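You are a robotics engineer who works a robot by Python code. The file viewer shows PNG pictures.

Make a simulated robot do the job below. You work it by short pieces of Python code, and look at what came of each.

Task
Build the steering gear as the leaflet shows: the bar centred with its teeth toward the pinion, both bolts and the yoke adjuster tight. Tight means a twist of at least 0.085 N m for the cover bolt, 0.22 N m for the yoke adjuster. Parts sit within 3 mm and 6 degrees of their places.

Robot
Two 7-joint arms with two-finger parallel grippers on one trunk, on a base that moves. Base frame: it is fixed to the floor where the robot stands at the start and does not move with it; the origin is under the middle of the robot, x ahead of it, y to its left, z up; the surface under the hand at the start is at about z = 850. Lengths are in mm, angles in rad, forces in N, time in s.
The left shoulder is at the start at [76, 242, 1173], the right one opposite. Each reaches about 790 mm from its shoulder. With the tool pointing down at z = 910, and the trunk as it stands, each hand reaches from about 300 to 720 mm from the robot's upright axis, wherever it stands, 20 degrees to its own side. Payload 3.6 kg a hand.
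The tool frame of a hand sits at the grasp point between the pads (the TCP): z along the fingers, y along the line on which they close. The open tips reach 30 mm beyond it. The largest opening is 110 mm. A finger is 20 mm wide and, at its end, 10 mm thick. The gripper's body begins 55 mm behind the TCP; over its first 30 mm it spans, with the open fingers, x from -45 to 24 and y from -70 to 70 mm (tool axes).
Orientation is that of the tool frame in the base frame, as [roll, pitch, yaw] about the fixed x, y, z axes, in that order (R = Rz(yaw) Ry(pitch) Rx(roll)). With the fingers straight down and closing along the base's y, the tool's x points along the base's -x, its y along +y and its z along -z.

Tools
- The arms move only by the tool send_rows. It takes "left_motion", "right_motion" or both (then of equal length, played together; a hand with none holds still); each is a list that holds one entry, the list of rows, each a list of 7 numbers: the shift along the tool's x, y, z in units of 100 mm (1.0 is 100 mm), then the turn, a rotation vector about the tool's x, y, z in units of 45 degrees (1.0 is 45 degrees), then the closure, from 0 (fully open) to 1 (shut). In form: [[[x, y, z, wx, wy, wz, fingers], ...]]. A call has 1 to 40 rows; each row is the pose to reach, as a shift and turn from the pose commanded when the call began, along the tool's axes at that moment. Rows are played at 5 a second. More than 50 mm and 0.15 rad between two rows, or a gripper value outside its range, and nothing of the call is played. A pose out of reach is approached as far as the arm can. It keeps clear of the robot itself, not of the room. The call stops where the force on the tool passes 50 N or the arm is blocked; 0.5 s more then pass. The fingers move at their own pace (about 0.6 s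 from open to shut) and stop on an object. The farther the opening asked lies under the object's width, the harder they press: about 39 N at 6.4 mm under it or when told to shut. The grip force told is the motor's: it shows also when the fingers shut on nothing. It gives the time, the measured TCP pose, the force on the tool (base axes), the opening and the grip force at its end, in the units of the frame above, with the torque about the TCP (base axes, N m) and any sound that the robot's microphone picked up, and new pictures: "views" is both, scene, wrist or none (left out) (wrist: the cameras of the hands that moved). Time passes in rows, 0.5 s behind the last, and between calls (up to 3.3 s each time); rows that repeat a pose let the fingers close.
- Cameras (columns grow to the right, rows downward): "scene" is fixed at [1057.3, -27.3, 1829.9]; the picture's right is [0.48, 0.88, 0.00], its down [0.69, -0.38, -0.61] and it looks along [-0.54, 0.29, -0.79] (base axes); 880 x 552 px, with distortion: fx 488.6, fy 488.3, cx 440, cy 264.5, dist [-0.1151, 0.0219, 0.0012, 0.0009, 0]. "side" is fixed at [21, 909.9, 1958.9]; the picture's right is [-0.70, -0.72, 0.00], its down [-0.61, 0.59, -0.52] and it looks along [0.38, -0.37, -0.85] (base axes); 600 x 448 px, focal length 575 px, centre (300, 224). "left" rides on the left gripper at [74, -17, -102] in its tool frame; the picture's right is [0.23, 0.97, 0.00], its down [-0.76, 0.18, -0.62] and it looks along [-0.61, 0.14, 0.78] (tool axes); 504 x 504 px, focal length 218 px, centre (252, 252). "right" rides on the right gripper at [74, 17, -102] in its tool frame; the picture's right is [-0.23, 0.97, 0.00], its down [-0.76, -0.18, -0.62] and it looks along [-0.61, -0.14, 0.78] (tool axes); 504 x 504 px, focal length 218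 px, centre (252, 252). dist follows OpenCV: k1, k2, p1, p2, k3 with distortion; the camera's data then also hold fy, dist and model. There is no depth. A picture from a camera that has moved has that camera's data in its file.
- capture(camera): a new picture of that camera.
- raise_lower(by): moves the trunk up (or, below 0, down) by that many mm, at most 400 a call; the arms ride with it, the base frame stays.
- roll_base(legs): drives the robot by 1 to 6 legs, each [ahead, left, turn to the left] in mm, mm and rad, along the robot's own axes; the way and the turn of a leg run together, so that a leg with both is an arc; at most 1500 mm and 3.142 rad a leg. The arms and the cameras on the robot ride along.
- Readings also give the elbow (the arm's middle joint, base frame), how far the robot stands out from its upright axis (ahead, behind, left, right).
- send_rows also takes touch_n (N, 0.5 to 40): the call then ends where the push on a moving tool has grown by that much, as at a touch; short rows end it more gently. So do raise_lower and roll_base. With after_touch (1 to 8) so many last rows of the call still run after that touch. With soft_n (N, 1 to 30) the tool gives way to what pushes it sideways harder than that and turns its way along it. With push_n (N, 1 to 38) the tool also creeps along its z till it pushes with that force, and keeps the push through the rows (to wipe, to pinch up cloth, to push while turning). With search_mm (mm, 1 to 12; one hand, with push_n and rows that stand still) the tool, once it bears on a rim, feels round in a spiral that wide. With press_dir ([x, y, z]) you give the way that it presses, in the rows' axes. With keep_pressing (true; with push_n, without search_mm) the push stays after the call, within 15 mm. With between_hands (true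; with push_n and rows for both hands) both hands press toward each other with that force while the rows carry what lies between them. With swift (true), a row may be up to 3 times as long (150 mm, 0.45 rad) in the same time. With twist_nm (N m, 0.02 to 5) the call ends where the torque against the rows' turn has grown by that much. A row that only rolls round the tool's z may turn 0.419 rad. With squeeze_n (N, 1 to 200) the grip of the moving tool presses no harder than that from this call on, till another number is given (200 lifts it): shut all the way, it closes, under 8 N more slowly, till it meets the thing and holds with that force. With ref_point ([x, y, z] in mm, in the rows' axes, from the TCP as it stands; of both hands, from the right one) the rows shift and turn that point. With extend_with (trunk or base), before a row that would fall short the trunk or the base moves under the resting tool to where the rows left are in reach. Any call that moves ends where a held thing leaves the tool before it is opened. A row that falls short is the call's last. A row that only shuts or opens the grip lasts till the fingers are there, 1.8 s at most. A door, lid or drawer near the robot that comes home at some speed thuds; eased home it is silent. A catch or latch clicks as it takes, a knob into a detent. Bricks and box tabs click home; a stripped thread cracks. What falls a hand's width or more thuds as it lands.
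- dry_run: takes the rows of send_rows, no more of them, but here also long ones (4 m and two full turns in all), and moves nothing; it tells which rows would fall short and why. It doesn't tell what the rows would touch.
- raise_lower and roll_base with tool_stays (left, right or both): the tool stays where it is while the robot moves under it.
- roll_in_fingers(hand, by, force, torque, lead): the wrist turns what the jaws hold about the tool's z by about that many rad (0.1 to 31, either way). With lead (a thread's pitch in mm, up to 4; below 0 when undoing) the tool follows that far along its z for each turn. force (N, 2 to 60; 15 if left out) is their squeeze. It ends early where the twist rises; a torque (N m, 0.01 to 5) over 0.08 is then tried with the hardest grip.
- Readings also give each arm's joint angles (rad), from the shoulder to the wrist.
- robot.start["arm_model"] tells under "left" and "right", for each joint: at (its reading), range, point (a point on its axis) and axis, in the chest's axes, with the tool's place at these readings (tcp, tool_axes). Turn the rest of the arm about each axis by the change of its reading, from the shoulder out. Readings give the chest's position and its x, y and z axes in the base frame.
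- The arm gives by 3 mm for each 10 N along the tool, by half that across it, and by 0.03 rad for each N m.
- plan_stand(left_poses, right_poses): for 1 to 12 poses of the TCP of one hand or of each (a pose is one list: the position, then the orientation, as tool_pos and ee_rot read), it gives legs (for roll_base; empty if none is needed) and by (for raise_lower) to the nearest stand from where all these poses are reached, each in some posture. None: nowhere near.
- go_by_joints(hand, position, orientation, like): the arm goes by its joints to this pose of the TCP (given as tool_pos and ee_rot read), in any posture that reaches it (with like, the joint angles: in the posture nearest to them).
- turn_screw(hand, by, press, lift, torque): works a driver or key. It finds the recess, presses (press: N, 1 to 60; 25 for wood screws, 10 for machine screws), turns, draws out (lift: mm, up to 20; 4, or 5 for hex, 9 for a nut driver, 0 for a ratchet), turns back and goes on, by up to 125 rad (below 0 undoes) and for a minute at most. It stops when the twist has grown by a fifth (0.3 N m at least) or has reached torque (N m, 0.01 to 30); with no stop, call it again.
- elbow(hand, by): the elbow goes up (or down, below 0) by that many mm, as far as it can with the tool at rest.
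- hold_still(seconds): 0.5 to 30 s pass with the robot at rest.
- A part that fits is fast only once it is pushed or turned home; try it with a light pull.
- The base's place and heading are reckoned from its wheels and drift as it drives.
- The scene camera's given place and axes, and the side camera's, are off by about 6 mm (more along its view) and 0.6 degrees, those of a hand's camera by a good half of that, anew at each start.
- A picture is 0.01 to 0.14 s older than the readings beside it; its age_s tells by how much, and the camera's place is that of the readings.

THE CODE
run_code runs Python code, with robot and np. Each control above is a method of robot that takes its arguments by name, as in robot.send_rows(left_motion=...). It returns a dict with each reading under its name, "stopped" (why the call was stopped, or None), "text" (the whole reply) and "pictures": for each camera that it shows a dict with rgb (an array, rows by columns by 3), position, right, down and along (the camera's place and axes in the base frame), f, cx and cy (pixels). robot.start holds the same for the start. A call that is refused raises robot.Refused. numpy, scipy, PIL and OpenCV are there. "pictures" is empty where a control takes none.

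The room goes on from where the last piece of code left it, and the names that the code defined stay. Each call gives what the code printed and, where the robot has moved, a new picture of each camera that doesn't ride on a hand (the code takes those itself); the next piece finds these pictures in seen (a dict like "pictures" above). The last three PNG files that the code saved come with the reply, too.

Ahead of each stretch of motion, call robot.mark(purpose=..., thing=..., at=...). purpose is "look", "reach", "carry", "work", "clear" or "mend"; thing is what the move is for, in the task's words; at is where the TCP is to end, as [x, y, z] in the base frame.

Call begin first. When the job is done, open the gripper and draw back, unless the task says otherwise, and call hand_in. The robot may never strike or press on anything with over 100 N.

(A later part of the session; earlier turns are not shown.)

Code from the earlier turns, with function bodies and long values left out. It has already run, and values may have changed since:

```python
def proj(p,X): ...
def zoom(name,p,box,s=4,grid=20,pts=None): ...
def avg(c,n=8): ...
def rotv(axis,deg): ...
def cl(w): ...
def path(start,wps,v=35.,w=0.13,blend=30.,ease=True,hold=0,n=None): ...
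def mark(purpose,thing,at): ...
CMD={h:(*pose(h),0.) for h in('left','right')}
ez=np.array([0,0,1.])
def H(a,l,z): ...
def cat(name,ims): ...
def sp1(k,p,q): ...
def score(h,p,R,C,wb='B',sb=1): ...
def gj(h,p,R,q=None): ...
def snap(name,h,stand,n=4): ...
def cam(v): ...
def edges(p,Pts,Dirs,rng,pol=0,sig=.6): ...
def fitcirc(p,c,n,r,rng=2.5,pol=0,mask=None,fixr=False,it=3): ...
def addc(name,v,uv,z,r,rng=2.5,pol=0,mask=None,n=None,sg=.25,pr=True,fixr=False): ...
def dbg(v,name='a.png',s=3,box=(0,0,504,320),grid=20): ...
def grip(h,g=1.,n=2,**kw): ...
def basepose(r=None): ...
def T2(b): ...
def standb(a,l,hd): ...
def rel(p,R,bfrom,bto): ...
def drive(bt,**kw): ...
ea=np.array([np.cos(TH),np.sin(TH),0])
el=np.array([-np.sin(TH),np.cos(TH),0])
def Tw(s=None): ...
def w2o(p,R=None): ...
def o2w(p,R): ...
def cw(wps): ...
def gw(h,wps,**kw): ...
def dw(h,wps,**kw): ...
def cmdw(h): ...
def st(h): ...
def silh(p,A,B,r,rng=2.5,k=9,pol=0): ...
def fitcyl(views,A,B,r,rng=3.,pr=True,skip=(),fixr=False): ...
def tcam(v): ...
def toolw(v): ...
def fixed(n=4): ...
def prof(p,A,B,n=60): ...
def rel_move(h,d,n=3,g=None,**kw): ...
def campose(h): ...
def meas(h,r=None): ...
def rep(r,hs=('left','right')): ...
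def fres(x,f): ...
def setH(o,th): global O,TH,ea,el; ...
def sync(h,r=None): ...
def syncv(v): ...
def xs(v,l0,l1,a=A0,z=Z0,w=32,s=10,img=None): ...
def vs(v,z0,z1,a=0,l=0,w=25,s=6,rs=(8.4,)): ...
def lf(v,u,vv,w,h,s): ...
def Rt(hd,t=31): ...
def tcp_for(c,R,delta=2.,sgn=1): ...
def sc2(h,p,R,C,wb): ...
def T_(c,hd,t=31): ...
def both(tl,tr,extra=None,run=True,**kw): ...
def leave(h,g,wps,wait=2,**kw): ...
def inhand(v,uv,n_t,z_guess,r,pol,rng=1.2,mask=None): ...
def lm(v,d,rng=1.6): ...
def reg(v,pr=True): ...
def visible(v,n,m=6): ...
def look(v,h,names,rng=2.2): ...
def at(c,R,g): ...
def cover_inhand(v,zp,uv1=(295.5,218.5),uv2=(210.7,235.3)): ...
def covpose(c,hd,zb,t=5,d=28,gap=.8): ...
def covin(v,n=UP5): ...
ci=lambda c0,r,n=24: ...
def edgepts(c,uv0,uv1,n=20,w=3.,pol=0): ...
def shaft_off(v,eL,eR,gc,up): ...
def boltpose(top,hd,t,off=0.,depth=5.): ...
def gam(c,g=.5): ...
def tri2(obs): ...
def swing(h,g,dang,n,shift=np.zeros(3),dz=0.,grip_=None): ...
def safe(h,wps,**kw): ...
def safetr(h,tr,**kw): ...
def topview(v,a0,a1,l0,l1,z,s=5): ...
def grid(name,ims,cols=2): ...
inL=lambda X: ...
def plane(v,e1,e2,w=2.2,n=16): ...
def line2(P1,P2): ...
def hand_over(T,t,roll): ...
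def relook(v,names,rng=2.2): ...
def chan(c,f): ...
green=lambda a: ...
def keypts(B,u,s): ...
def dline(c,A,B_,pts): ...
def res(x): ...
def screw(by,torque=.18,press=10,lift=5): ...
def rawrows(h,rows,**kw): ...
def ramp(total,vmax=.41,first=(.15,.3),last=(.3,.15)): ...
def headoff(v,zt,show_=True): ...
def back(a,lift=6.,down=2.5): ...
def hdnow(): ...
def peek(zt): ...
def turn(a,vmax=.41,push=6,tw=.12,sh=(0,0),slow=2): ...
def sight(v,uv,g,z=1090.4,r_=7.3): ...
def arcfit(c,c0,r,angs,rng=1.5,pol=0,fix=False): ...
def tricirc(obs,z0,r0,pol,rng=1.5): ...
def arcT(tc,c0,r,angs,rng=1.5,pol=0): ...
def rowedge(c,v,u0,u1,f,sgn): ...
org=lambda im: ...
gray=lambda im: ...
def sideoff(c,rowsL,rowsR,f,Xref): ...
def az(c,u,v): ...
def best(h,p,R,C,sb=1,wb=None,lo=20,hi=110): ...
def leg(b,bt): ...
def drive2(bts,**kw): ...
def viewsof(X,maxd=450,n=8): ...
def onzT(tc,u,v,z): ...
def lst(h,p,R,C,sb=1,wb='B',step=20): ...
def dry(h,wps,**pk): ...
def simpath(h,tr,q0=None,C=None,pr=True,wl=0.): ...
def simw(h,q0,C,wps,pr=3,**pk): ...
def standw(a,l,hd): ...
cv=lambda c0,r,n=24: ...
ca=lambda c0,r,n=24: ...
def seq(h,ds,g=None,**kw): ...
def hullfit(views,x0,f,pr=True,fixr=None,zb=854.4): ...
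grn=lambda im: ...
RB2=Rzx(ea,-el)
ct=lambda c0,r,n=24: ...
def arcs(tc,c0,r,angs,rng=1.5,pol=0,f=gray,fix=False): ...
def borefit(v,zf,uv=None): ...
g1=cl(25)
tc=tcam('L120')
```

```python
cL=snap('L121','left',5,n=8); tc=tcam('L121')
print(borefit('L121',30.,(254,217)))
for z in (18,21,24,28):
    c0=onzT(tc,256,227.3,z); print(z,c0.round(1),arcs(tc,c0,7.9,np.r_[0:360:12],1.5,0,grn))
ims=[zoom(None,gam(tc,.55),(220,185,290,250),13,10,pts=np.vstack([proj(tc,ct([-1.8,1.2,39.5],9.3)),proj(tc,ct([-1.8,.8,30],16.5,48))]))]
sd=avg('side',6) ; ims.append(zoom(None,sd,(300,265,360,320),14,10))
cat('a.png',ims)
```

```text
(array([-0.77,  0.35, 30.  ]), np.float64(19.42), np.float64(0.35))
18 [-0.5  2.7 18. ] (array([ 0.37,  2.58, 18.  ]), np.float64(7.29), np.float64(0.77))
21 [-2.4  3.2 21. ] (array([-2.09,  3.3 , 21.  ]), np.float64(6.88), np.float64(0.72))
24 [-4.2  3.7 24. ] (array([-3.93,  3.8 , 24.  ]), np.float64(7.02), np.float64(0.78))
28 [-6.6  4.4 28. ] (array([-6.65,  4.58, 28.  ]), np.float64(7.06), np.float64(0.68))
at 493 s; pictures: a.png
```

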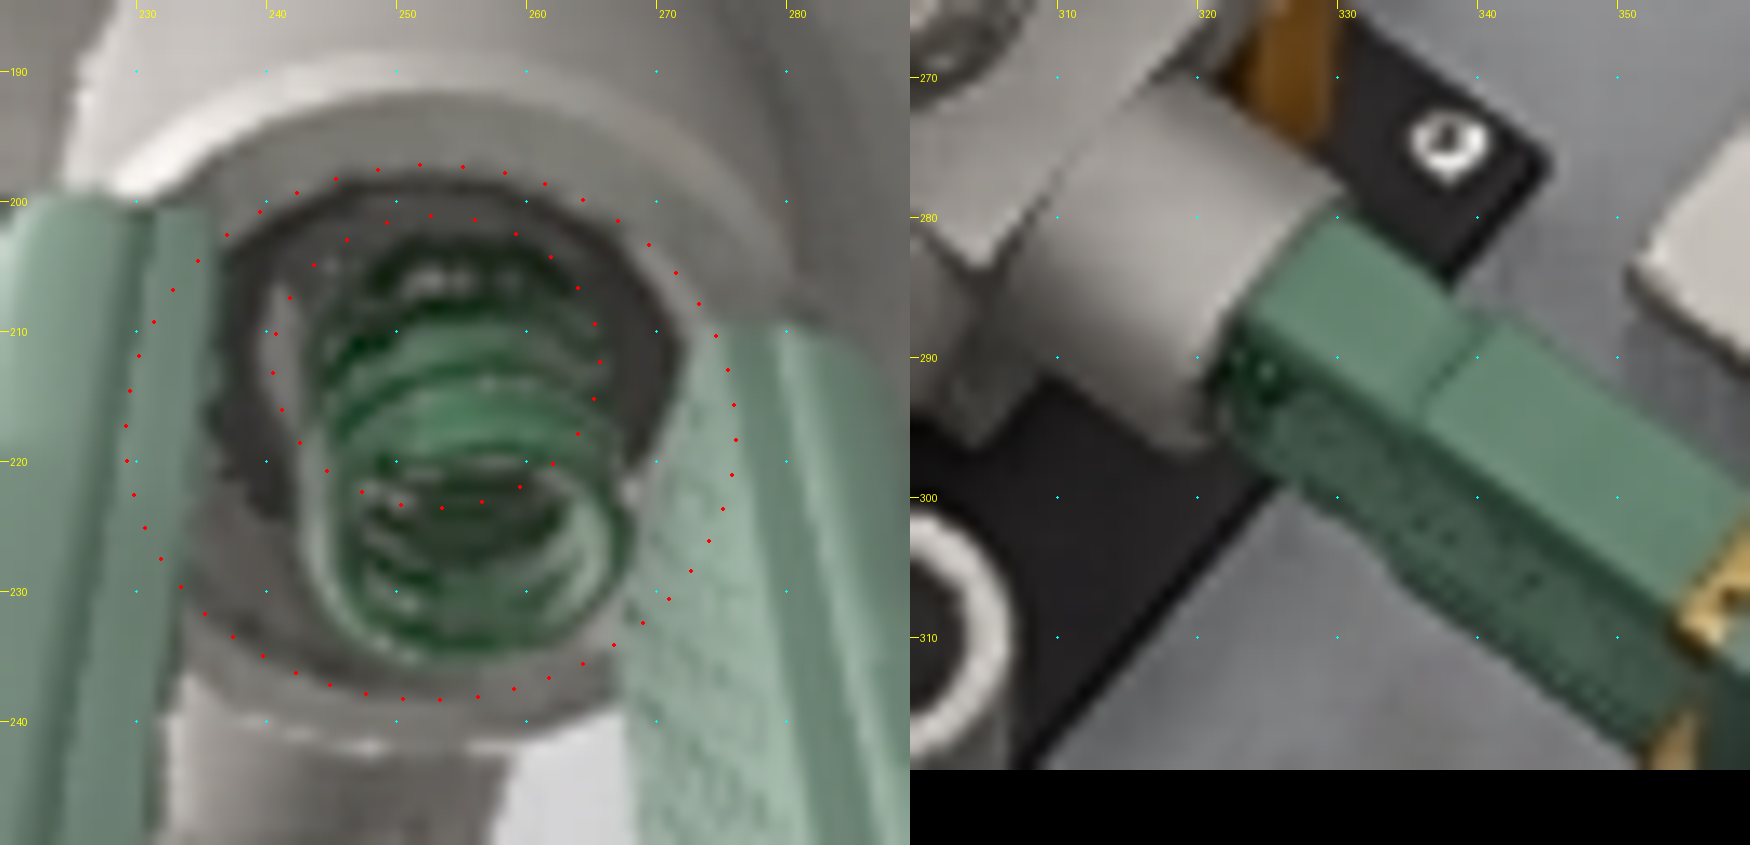

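```python
g1=cl(19.5)
r=seq('left',[(-.3,0,0,g1),(-.3,0,0,g1),(-1.5,0,0,g1),(-3,0,0,g1),(-4.5,0,0,g1)])
cL=snap('L122','left',5,n=8); tc=tcam('L122')
ims=[zoom(None,gam(tc,.55),(220,185,290,250),13,10)]
sd=avg('side',6) ; ims.append(zoom(None,sd,(300,265,360,320),14,10))
cat('a.png',ims)
```

```text
t 494.3 stopped: None
  left [304.7 535.6 946.2] F [-0.3, 0.0, -0.3] mean None T [0.03, 0.0, 0.02] w 19.8 gf 0.1 q [1.881, 1.614, -2.566, 1.656, -1.531, -0.97, -1.239]
   H cmd [-103.7   -0.8  942.3] meas [-104.72   -1.54  946.2 ] F(a,l,z) [-0.3   0.04 -0.3 ] T [ 0.03 -0.    0.02]
at 494 s; pictures: scene, side, a.png
```

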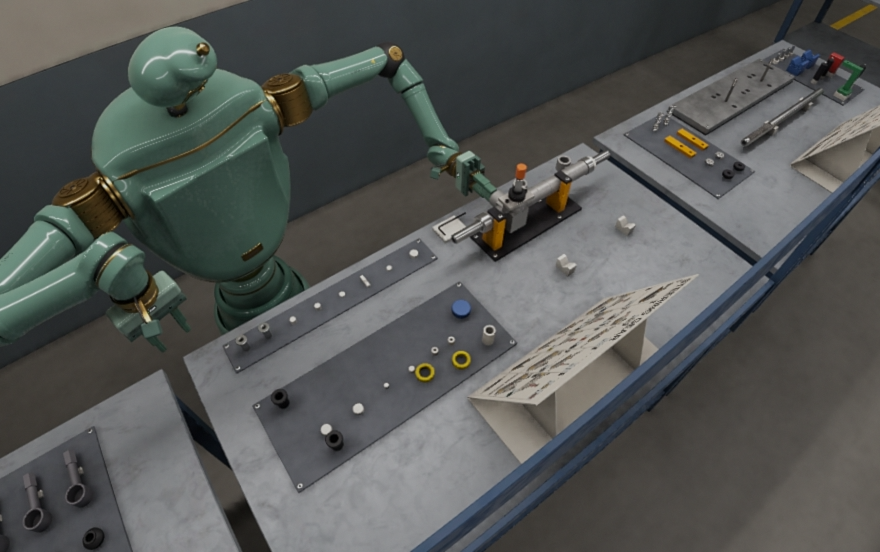

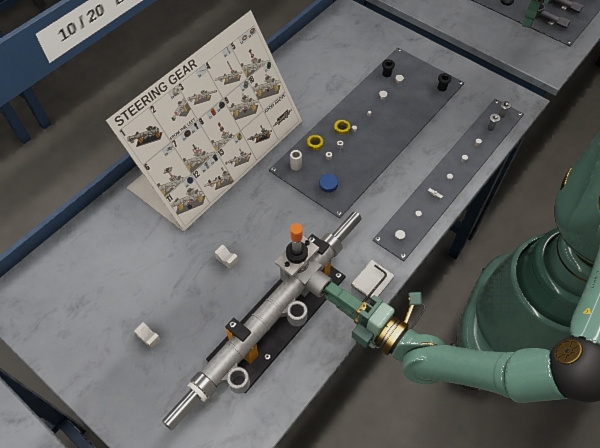

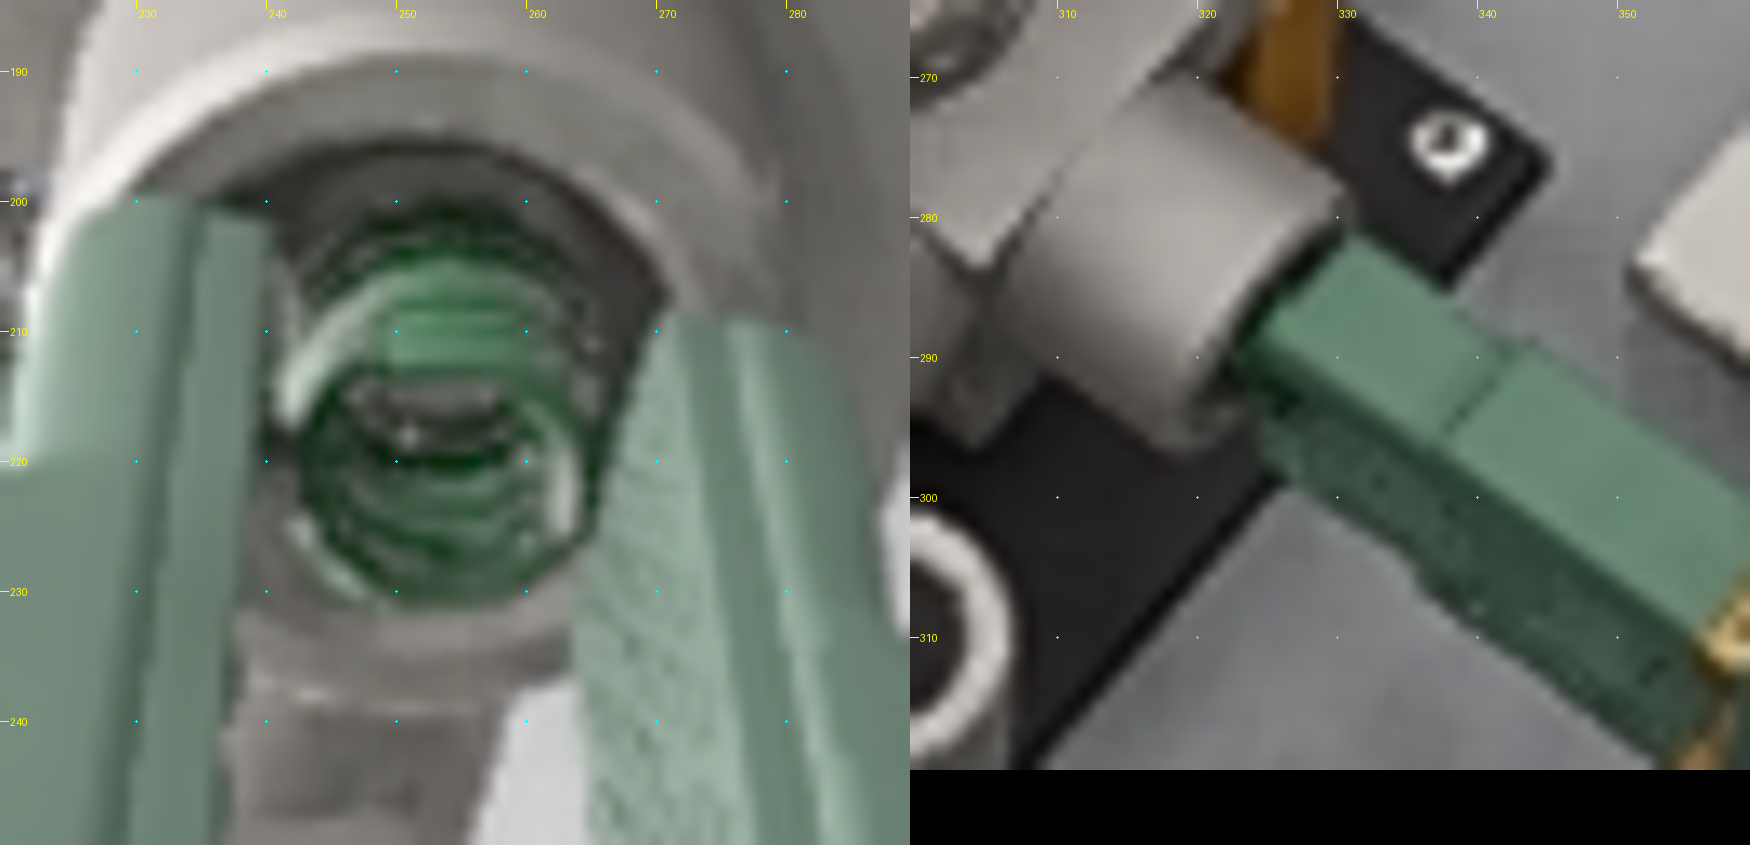

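```python
mark('mend','spring',H(-100,-277,903))
r=seq('left',[(0,0,-.8),(0,0,-.8,1.),(0,0,-.8,1.)],squeeze_n=12)
cL=snap('L123','left',5,n=6); tc=tcam('L123')
cat('a.png',[zoom(None,gam(tcam(v),.6),(220,185,290,250),12,10) for v in ('L118','L123')])
```

```text
t 495.2 stopped: None
  left [305.1 535.7 944.3] F [0.1, 0.4, 0.9] mean [-0.28, 1.01, 0.62] T [0.03, -0.07, 0.07] w 16.5 gf 10.4 q [1.878, 1.609, -2.569, 1.655, -1.52, -0.979, -1.241]
   H cmd [-103.7   -0.8  941.5] meas [-104.31   -1.48  944.3 ] F(a,l,z) [0.15 0.38 0.9 ] T [ 0.02 -0.07  0.07]
at 495 s; pictures: scene, side, a.png
```

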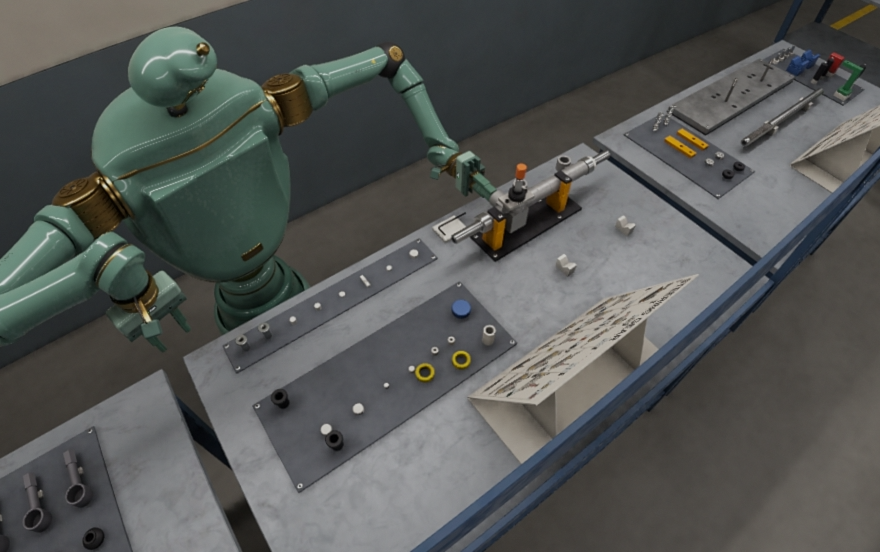

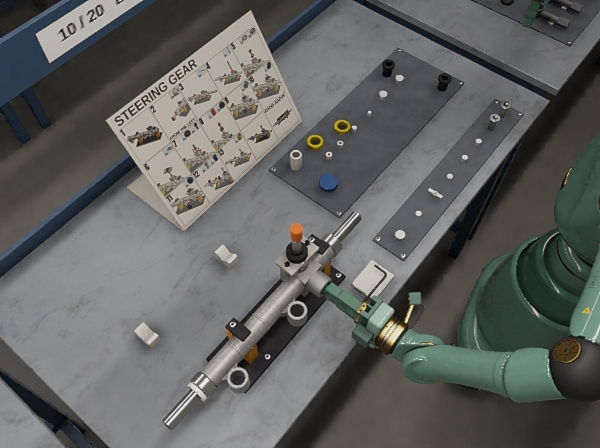

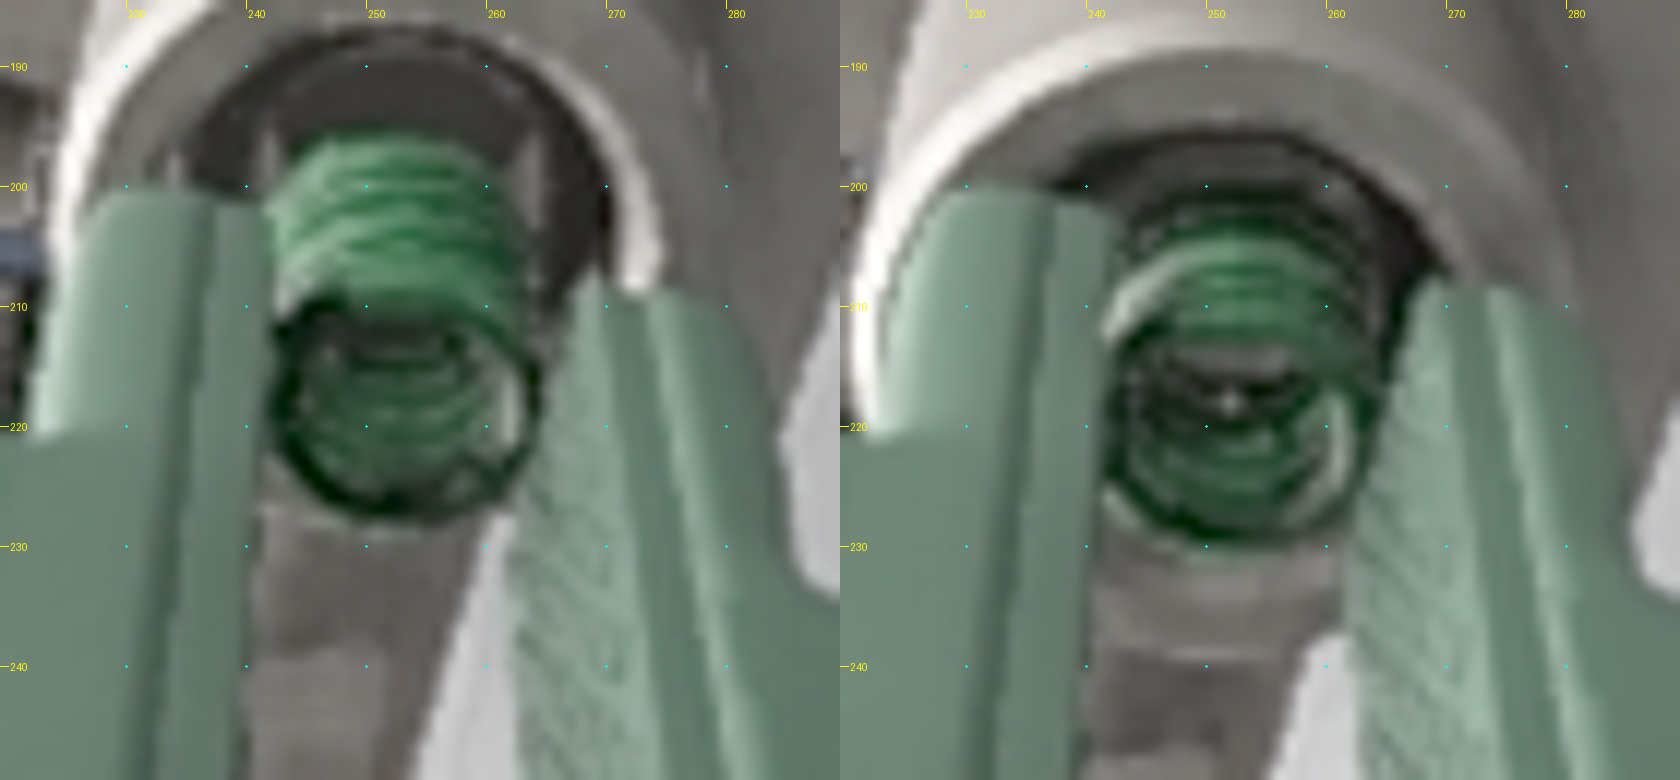

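```python
p,R=cmdw('left')[:2]; RS3=Rt(-80,0)
w=[(p-32*ea,R,1.),(H(-135,-90,990),rotv(el,-60)@Rt(-90,0),1.),(H(-105,-262,960),rotv(el,-8)@Rt(-82,0),1.),(H(-97,-277,912),RS3,1.)]
print(dry('left',w,v=36,w=.13,blend=20))
qs=simpath('left',path(CMD['left'],cw(w),v=36,w=.13,blend=20),pr=False); print(qs[-1])
```

```text
(16, 'left hand would fall short: row 12, 13, 14, 15, 16 (row 12: joint 2, 7 at its end (1 is at the shoulder); short by 11.0 mm and 0.052 rad; another posture of the arm reach')
[-0.7   3.3  -0.18  2.07  0.7   0.39 -2.44]
at 495 s; pictures: scene, side
```

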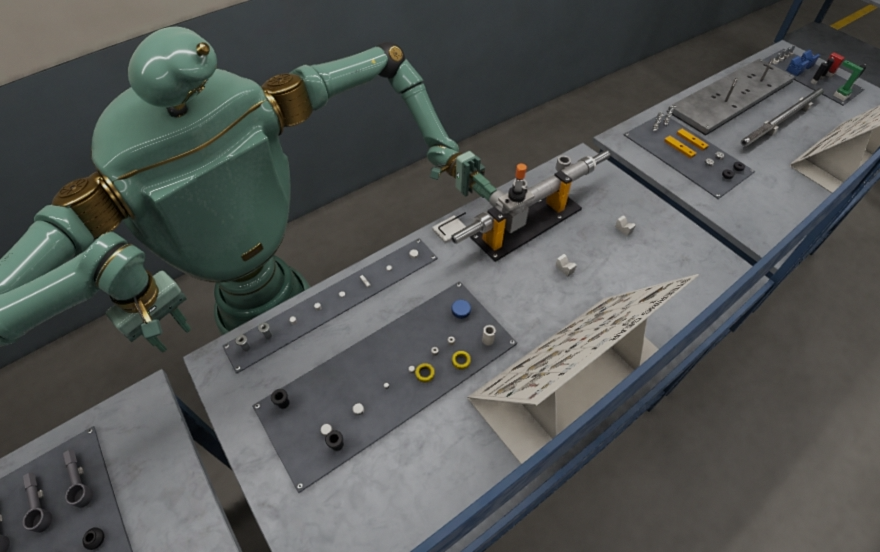

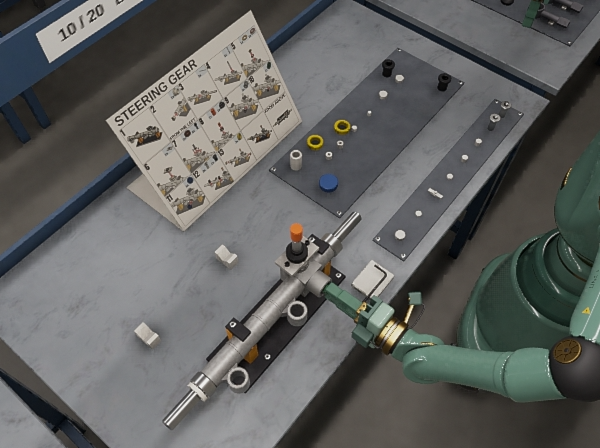

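```python
w=[(p-32*ea,R,1.),(H(-138,-25,962),RB2,1.),(H(-105,-130,1020),rotv(el,-70)@Rt(-90,0),1.),(H(40,-315,985),rotv(el,-18)@Rt(-80,0),1.),(H(70,-335,935),RS3,1.),(H(70,-335,910),RS3,1.)]
print(dry('left',w,v=38,w=.13,blend=20))
mark('mend','spring',H(70,-335,903))
r=safe('left',w,v=38,w=.13,blend=20)
cL=look('L124','left',['pg1','pg2','y1','y2','p2','p3','blue','pg3'])
cat('a.png',[zoom(None,cL,(0,0,504,300),1.8,20),zoom(None,gam(cL,.7),(220,185,290,250),9,10)])
```

```text
(18, 'left hand would fall short: row 13, 14, 15, 16, 17, 18 (row 13: joint 2, 7 at its end (1 is at the shoulder); short by 31.0 mm and 0.14 rad; another posture of the arm re')
NOT RUN 18 left hand would fall short: row 13, 14, 15, 16, 17, 18 (row 13: joint 2, 7 at its end (1 is at the shoulder); short by 31.0 mm and 0.14 rad; another posture of the arm reaches the last pose; with extend_with the robot looks for a place from which the rows are in reach)
at 495 s; pictures: scene, side, a.png
```

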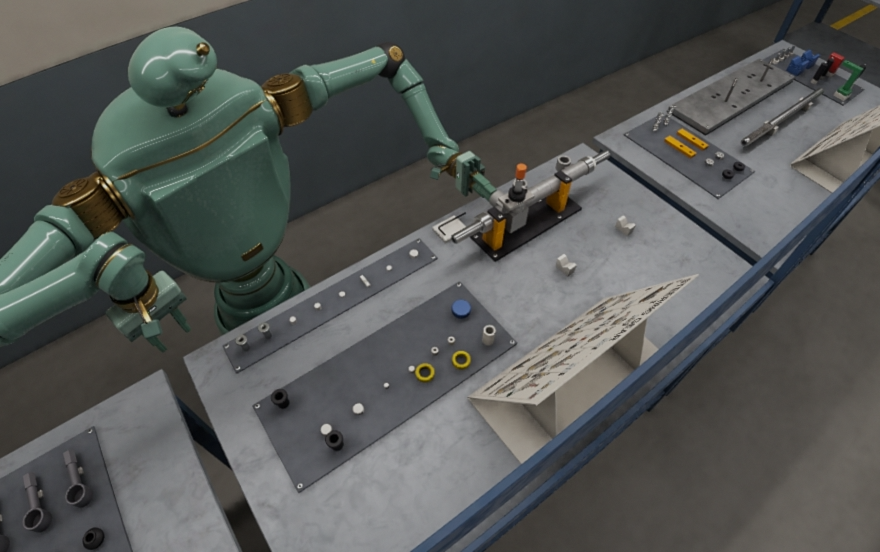

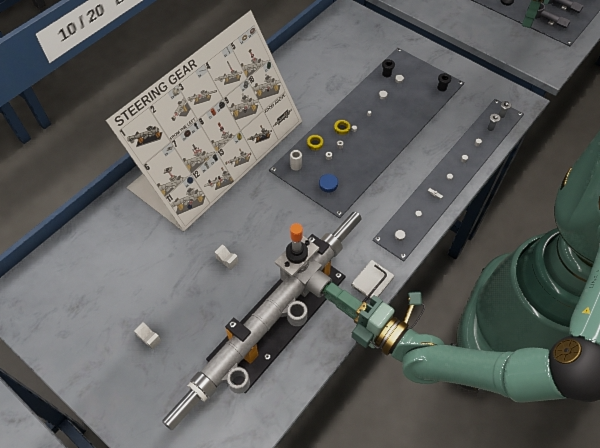

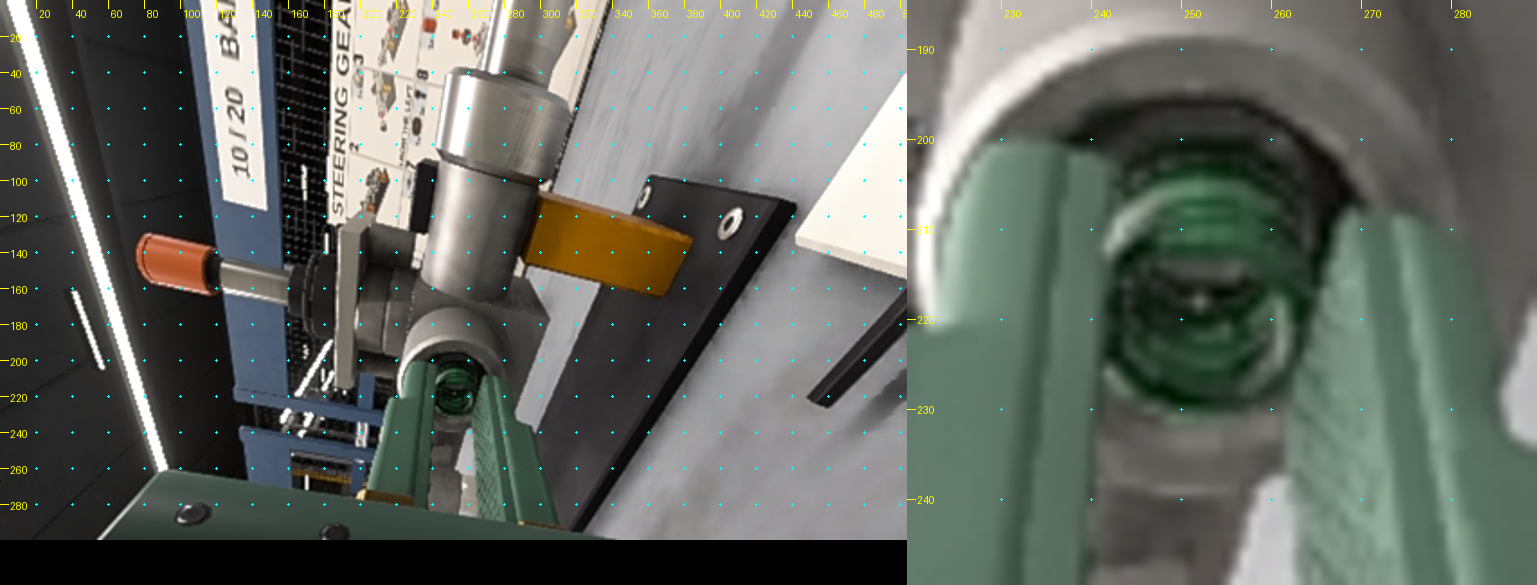

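```python
def tilt(t,hd=0): return rotv(ez,hd)@rotv(el,-t)@Rt(-90,0)
for m in [[(-138,-25,962,90,0),(-110,-130,1020,68,-10),(30,-330,1010,20,0)],
          [(-138,-30,965,90,0),(-125,-130,1000,85,0),(-20,-270,1020,50,0),(50,-330,980,15,0)],
          [(-138,-30,965,90,0),(-125,-130,1000,90,-10),(-20,-270,1010,60,-10),(50,-330,980,15,0)],
          [(-138,-30,965,90,0),(-110,-130,1010,80,10),(-20,-250,1010,55,15),(50,-330,980,15,10)],
          [(-138,-30,965,90,0),(-100,-130,1010,80,0),(20,-230,1010,60,0),(70,-330,980,15,0)]]:
    w=[(p-32*ea,R,1.)]+[(H(*x[:3]),tilt(*x[3:]),1.) for x in m]+[(H(70,-335,935),RS3,1.),(H(70,-335,910),RS3,1.)]
    qs=simpath('left',path(CMD['left'],cw(w),v=38,w=.13,blend=20),pr=False)
    print(m,dry('left',w,v=38,w=.13,blend=20)[1][:60],qs[-1])
```

```text
[(-138, -25, 962, 90, 0), (-110, -130, 1020, 68, -10), (30, -330, 1010, 20, 0)] every row is in reach [ 1.87  0.41 -2.14  1.3  -1.65  1.34 -1.16]
[(-138, -30, 965, 90, 0), (-125, -130, 1000, 85, 0), (-20, -270, 1020, 50, 0), (50, -330, 980, 15, 0)] left hand would fall short: row 14, 15, 16, 17, 18, 19, 20 ( [ 1.77  0.46 -1.94  1.3   2.14 -1.48 -3.47]
[(-138, -30, 965, 90, 0), (-125, -130, 1000, 90, -10), (-20, -270, 1010, 60, -10), (50, -330, 980, 15, 0)] left hand would fall short: row 15, 16, 17, 18, 19, 20, 21 ( [ 1.86  0.42 -2.11  1.3   2.23 -1.36 -3.53]
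[(-138, -30, 965, 90, 0), (-110, -130, 1010, 80, 10), (-20, -250, 1010, 55, 15), (50, -330, 980, 15, 10)] left hand would fall short: row 19 (row 19: joint 6, 7 at it [ 1.77  0.46 -1.94  1.3   2.14 -1.48 -3.47]
[(-138, -30, 965, 90, 0), (-100, -130, 1010, 80, 0), (20, -230, 1010, 60, 0), (70, -330, 980, 15, 0)] left hand would fall short: row 14, 15, 16, 17, 18, 19, 20,  [ 1.83  0.43 -2.04  1.3   2.19 -1.41 -3.51]
at 495 s; pictures: scene, side
```

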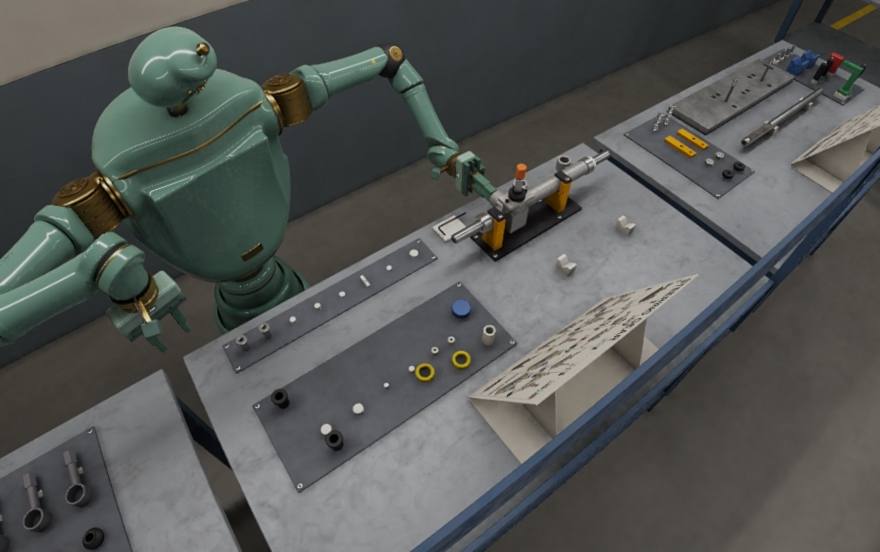

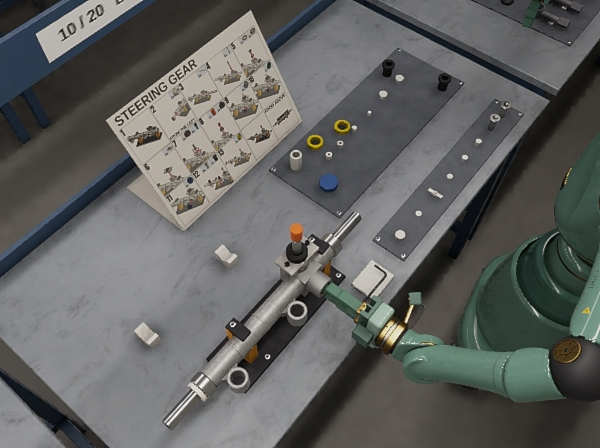

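```python
for hd in (-5,-10,-15,-20,-25):
    m=[(-138,-25,962,90,0),(-110,-130,1020,68,hd),(30,-330,1010,20,hd/3)]
    w=[(p-32*ea,R,1.)]+[(H(*x[:3]),tilt(*x[3:]),1.) for x in m]+[(H(70,-335,935),RS3,1.)]
    qs=np.array(simpath('left',path(CMD['left'],cw(w),v=38,w=.13,blend=20),pr=False))
    print(hd,dry('left',w,v=38,w=.13,blend=20)[1][:60],qs[-1],qs[:,4].min().round(2),qs[:,4].max().round(2))
```

```text
-5 left hand would fall short: row 11, 12, 13, 14, 15, 16, 17 ( [-1.05  2.86  0.68  1.33  2.52 -1.15 -3.73] -1.71 2.52
-10 every row is in reach [ 1.92  0.42 -2.13  1.33 -1.65  1.39 -1.18] -2.46 -1.54
-15 every row is in reach [ 1.49  0.49 -1.38  1.33 -2.42  1.95 -1.39] -2.51 -1.54
-20 every row is in reach [-0.96  3.59 -0.42  1.33 -2.09 -1.06  1.52] -2.74 -1.54
-25 left hand would fall short: row 17, 18, 19 (row 17: joint 1, [-0.92  3.5  -0.27  1.33 -2.32 -0.98  1.61] -3.12 -1.54
at 495 s; pictures: scene, side
```

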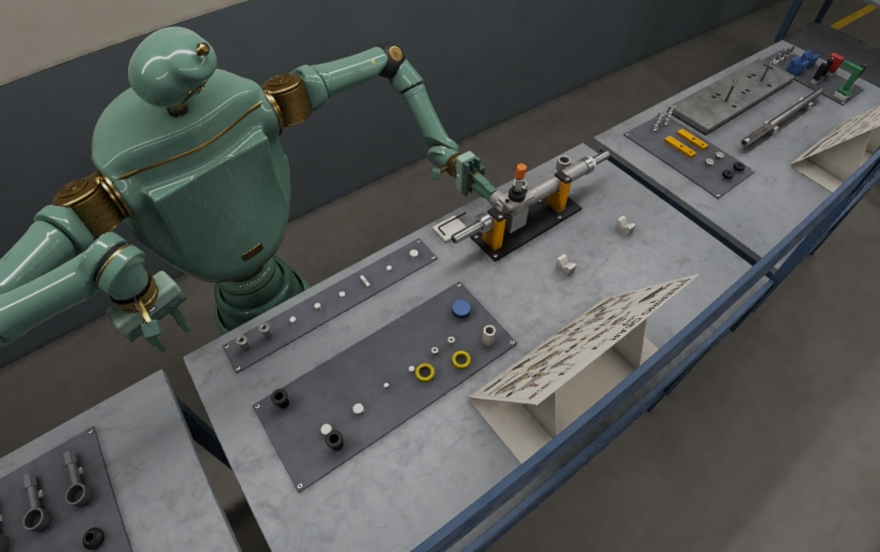

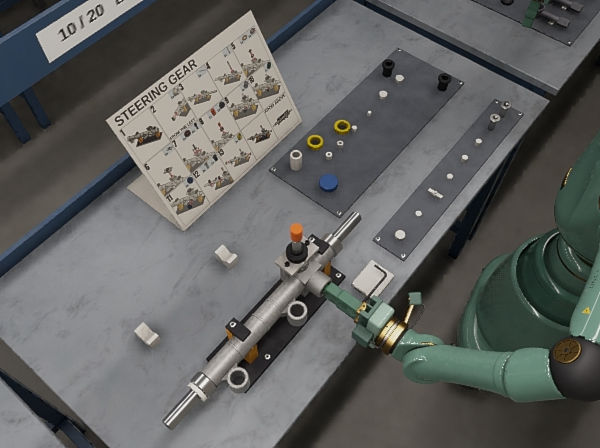

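```python
m=[(-138,-25,962,90,0),(-110,-130,1020,68,-12),(30,-330,1010,20,-4)]
w=[(p-32*ea,R,1.)]+[(H(*x[:3]),tilt(*x[3:]),1.) for x in m]+[(H(70,-335,925),RS3,1.)]
r=safe('left',w,v=38,w=.13,blend=20)
cL=look('L124','left',['pg1','pg2','y1','y2','p2','p3','blue','pg3'])
cat('a.png',[zoom(None,cL,(0,0,504,300),1.8,20),zoom(None,gam(cL,.7),(220,185,290,250),9,10)])
```

```text
t 499.2 stopped: None
  left [513.2 221.3 926.7] F [-0.1, -0.8, 0.4] mean None T [0.01, -0.03, 0.01] w 16.5 gf 9.6 q [1.831, 0.449, -1.977, 1.314, -1.808, 1.489, -1.19]
   H cmd [  70. -335.  925.] meas [  72.13 -334.68  926.7 ] F(a,l,z) [-0.2  -0.78  0.4 ] T [ 0.01 -0.03  0.01]
L124 reg [-1.73  0.29 -0.15 -0.08 -0.    0.17] {'y1': 0.4, 'p2': 0.2, 'blue': 1.3} tool [  71.34 -334.47  927.05]
at 499 s; pictures: scene, side, a.png
```

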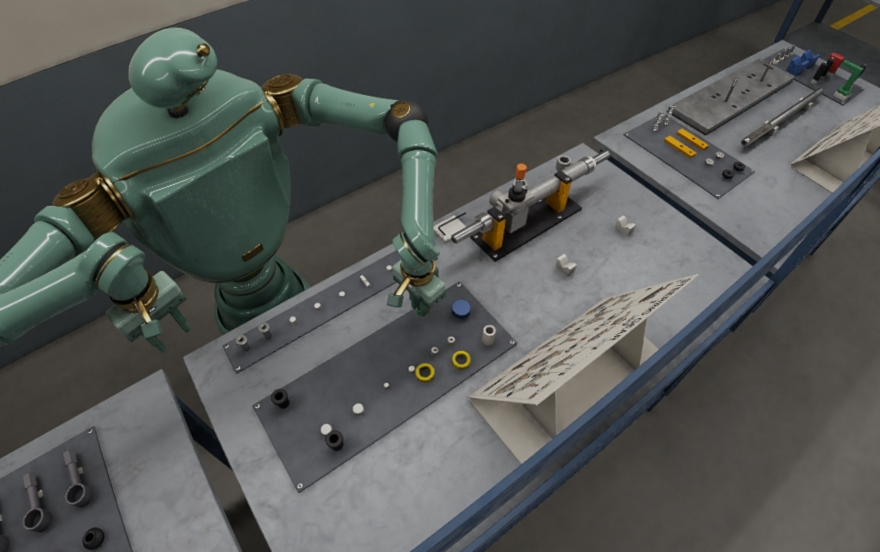

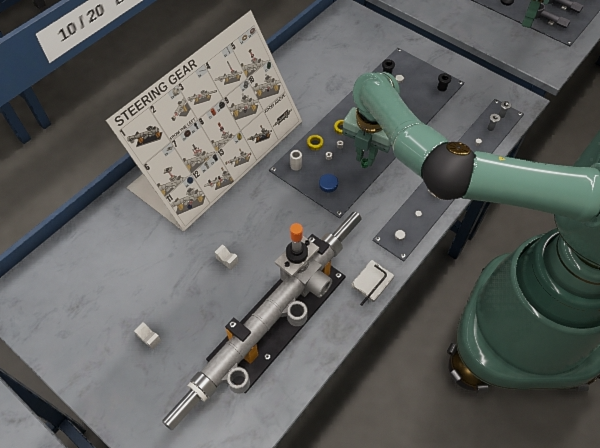

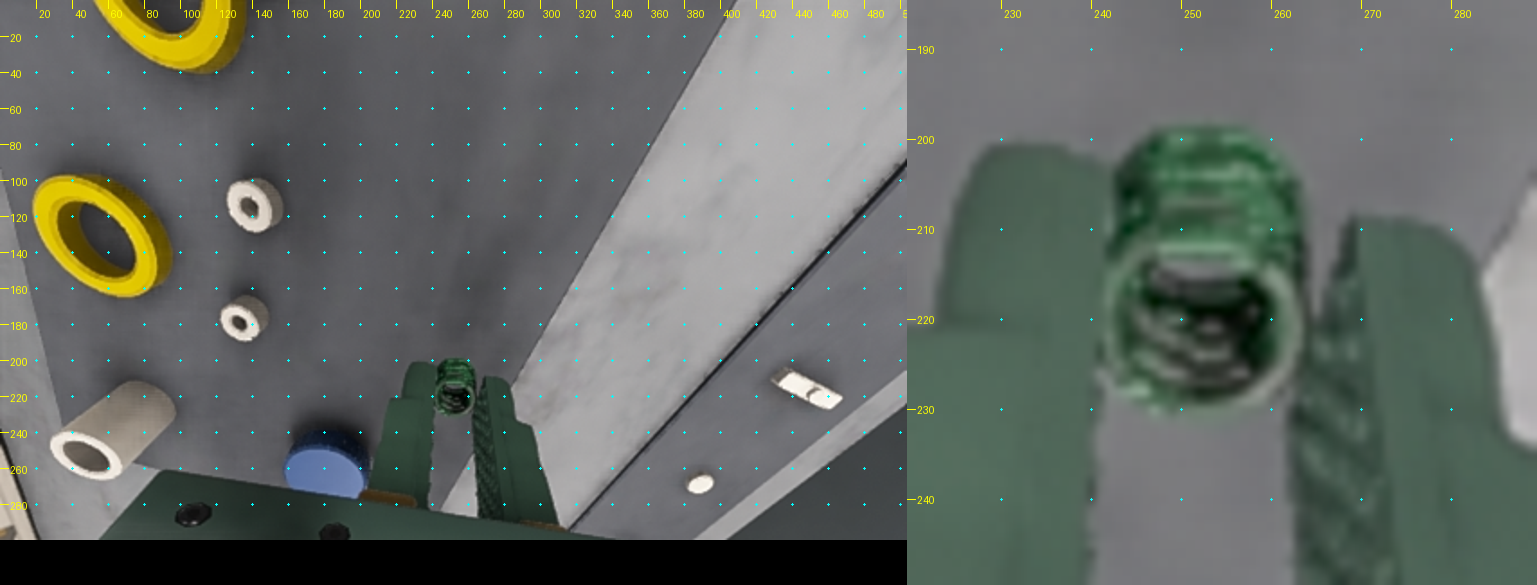

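```python
r=seq('left',[(0,0,-d) for d in (5,10,15,19,21,22,23,24,25,26,27,28)],touch_n=2.5)
cL=look('L125','left',['y1','p2','blue'])
```

```text
t 501.7 stopped: stopped in row 10 (left hand): the force on the tool changed by as much as was asked; the commanded pose now lies on the row's line, as far along as the tool got
  left [512.4 219.8 903.4] F [0.4, 0.7, 1.6] mean None T [0.0, 0.0, -0.01] w 16.5 gf 10.7 q [1.782, 0.445, -1.981, 1.306, -1.826, 1.442, -1.168]
   H cmd [  70.77 -335.38  902.39] meas [  71.19 -336.09  903.4 ] F(a,l,z) [0.48 0.65 1.6 ] T [ 0.    0.   -0.01]
L125 reg [-0.29 -0.07 -0.04 -0.01  0.06 -0.05] {'y1': 0.0, 'p2': 0.1} tool [  69.98 -334.68  902.64]
at 502 s; pictures: scene, side
```

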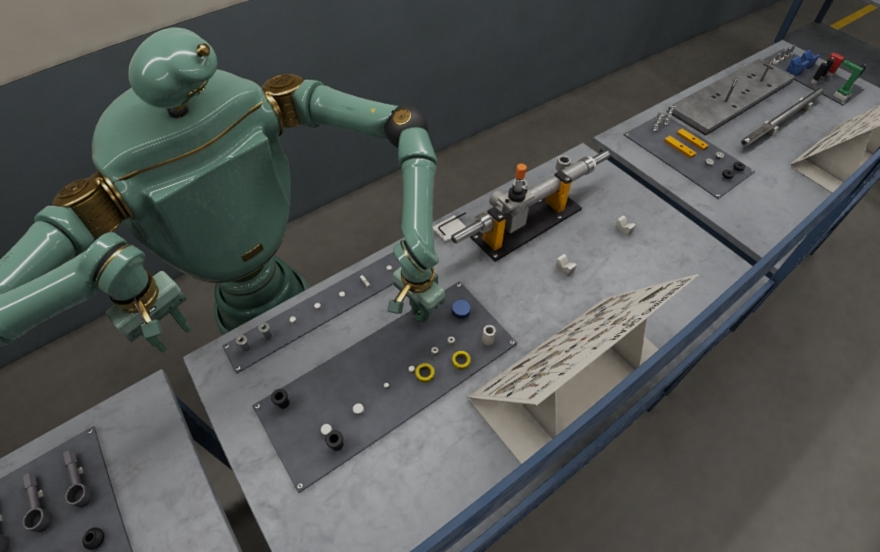

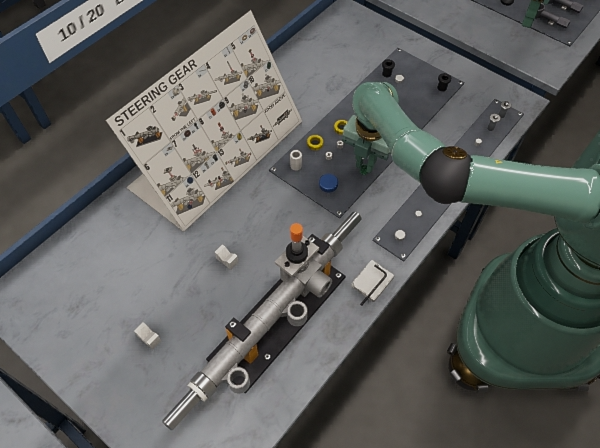

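```python
g1=cl(22); g2=cl(9)
r=seq('left',[(0,0,.6),(0,0,.6,g1),(0,0,.6,g1),(0,0,7.5,g1),(0,0,7.5,g2)])
cL=snap('L126','left',5); 
zoom('a.png',gam(cL,.7),(220,185,290,250),9,10)
```

```text
t 503.9 stopped: None
  left [510.7 221.4 909.2] F [-0.1, -1.0, -0.7] mean None T [0.02, 0.0, 0.0] w 9.7 gf 0.1 q [1.798, 0.449, -1.979, 1.309, -1.822, 1.457, -1.171]
   H cmd [  70.77 -335.38  909.89] meas [  69.66 -334.33  909.2 ] F(a,l,z) [-0.22 -0.98 -0.7 ] T [ 0.02 -0.    0.  ]
at 504 s; pictures: scene, side, a.png
```

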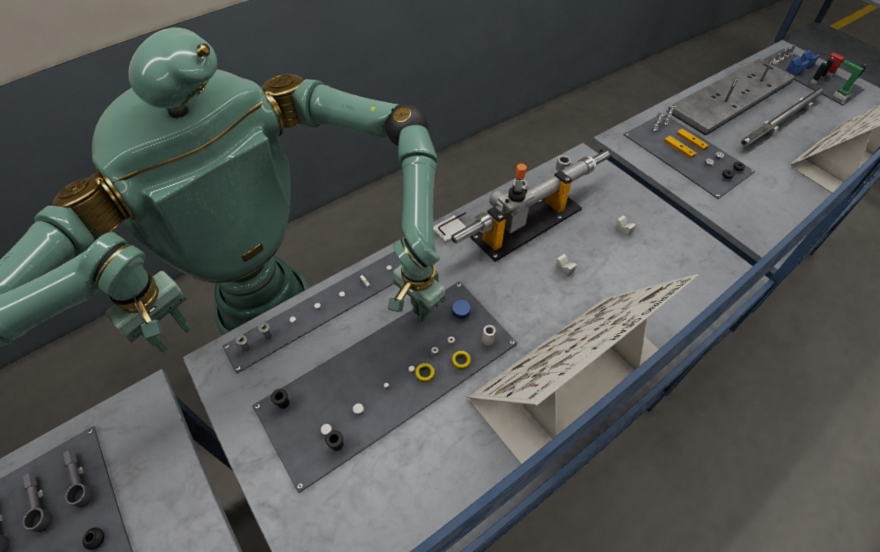

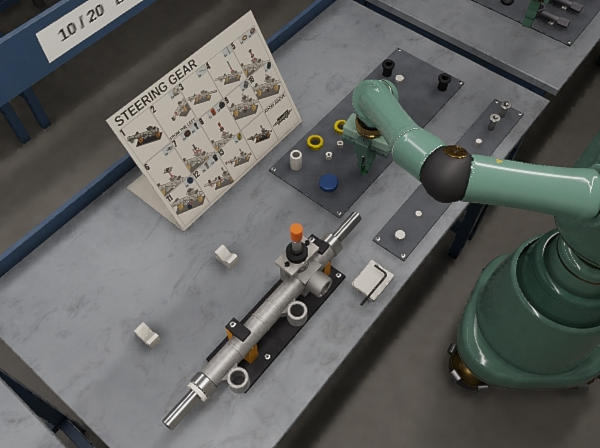

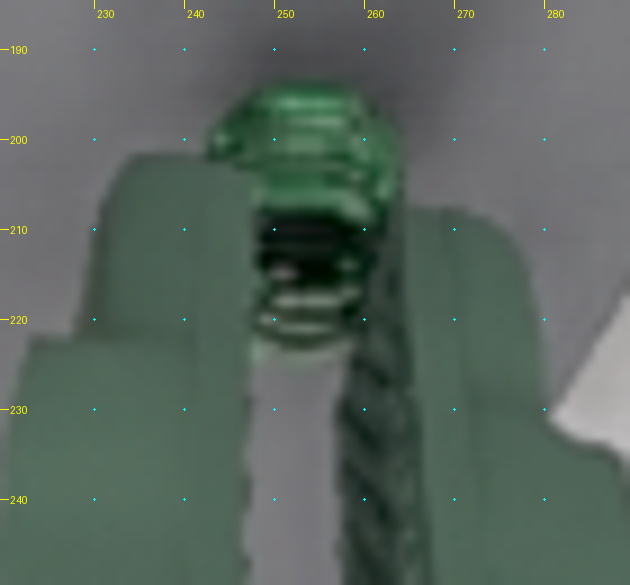

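```python
r=seq('left',[(0,0,-d) for d in np.arange(1.5,9,.7)],touch_n=2.2)
```

```text
t 506.0 stopped: stopped in row 8 (left hand): the force on the tool changed by as much as was asked; the commanded pose now lies on the row's line, as far along as the tool got
  left [511.  222.  906.1] F [0.2, -0.3, 1.3] mean None T [-0.01, 0.0, 0.0] w 9.7 gf 0.0 q [1.789, 0.445, -1.981, 1.304, -1.824, 1.449, -1.169]
   H cmd [  71.01 -334.14  905.72] meas [  70.01 -333.76  906.1 ] F(a,l,z) [ 0.16 -0.32  1.3 ] T [-0.01  0.    0.  ]
at 506 s; pictures: scene, side
```

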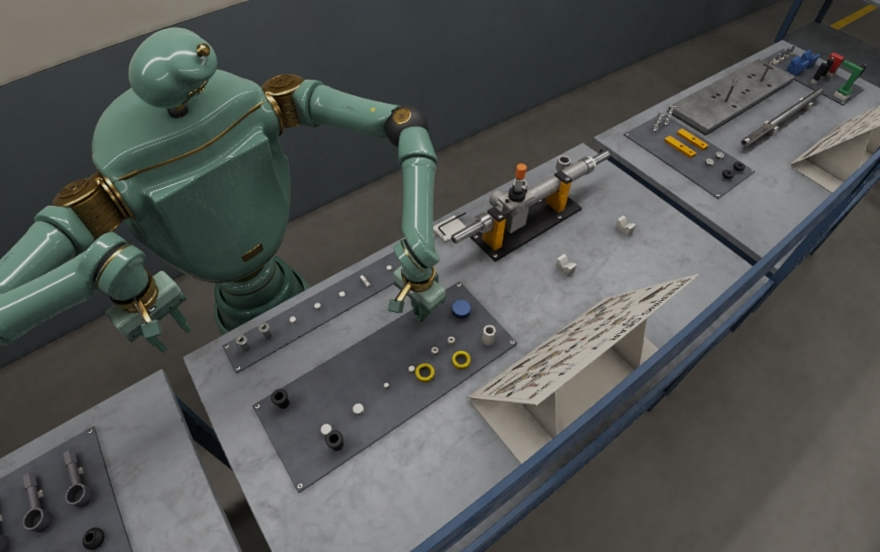

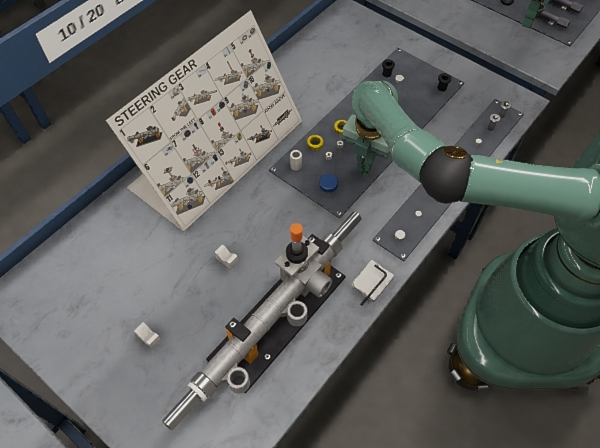

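```python
r=seq('left',[(0,0,2),(0,0,2,g1),(0,0,2,g1),(0,-.6,.3,g1),(0,-.6,-.8,g1),(0,-.6,-.8,g1)])
cL=snap('L127','left',5); 
zoom('a.png',gam(cL,.7),(220,185,290,250),9,10)
```

```text
t 507.7 stopped: None
  left [512.9 220.8 905.5] F [-0.2, 0.0, 0.1] mean None T [0.02, -0.02, 0.02] w 22.5 gf 0.0 q [1.785, 0.442, -1.979, 1.3, -1.824, 1.449, -1.169]
   H cmd [  71.01 -334.74  904.92] meas [  71.79 -335.14  905.5 ] F(a,l,z) [-0.2   0.02  0.1 ] T [ 0.02 -0.02  0.02]
at 508 s; pictures: scene, side, a.png
```

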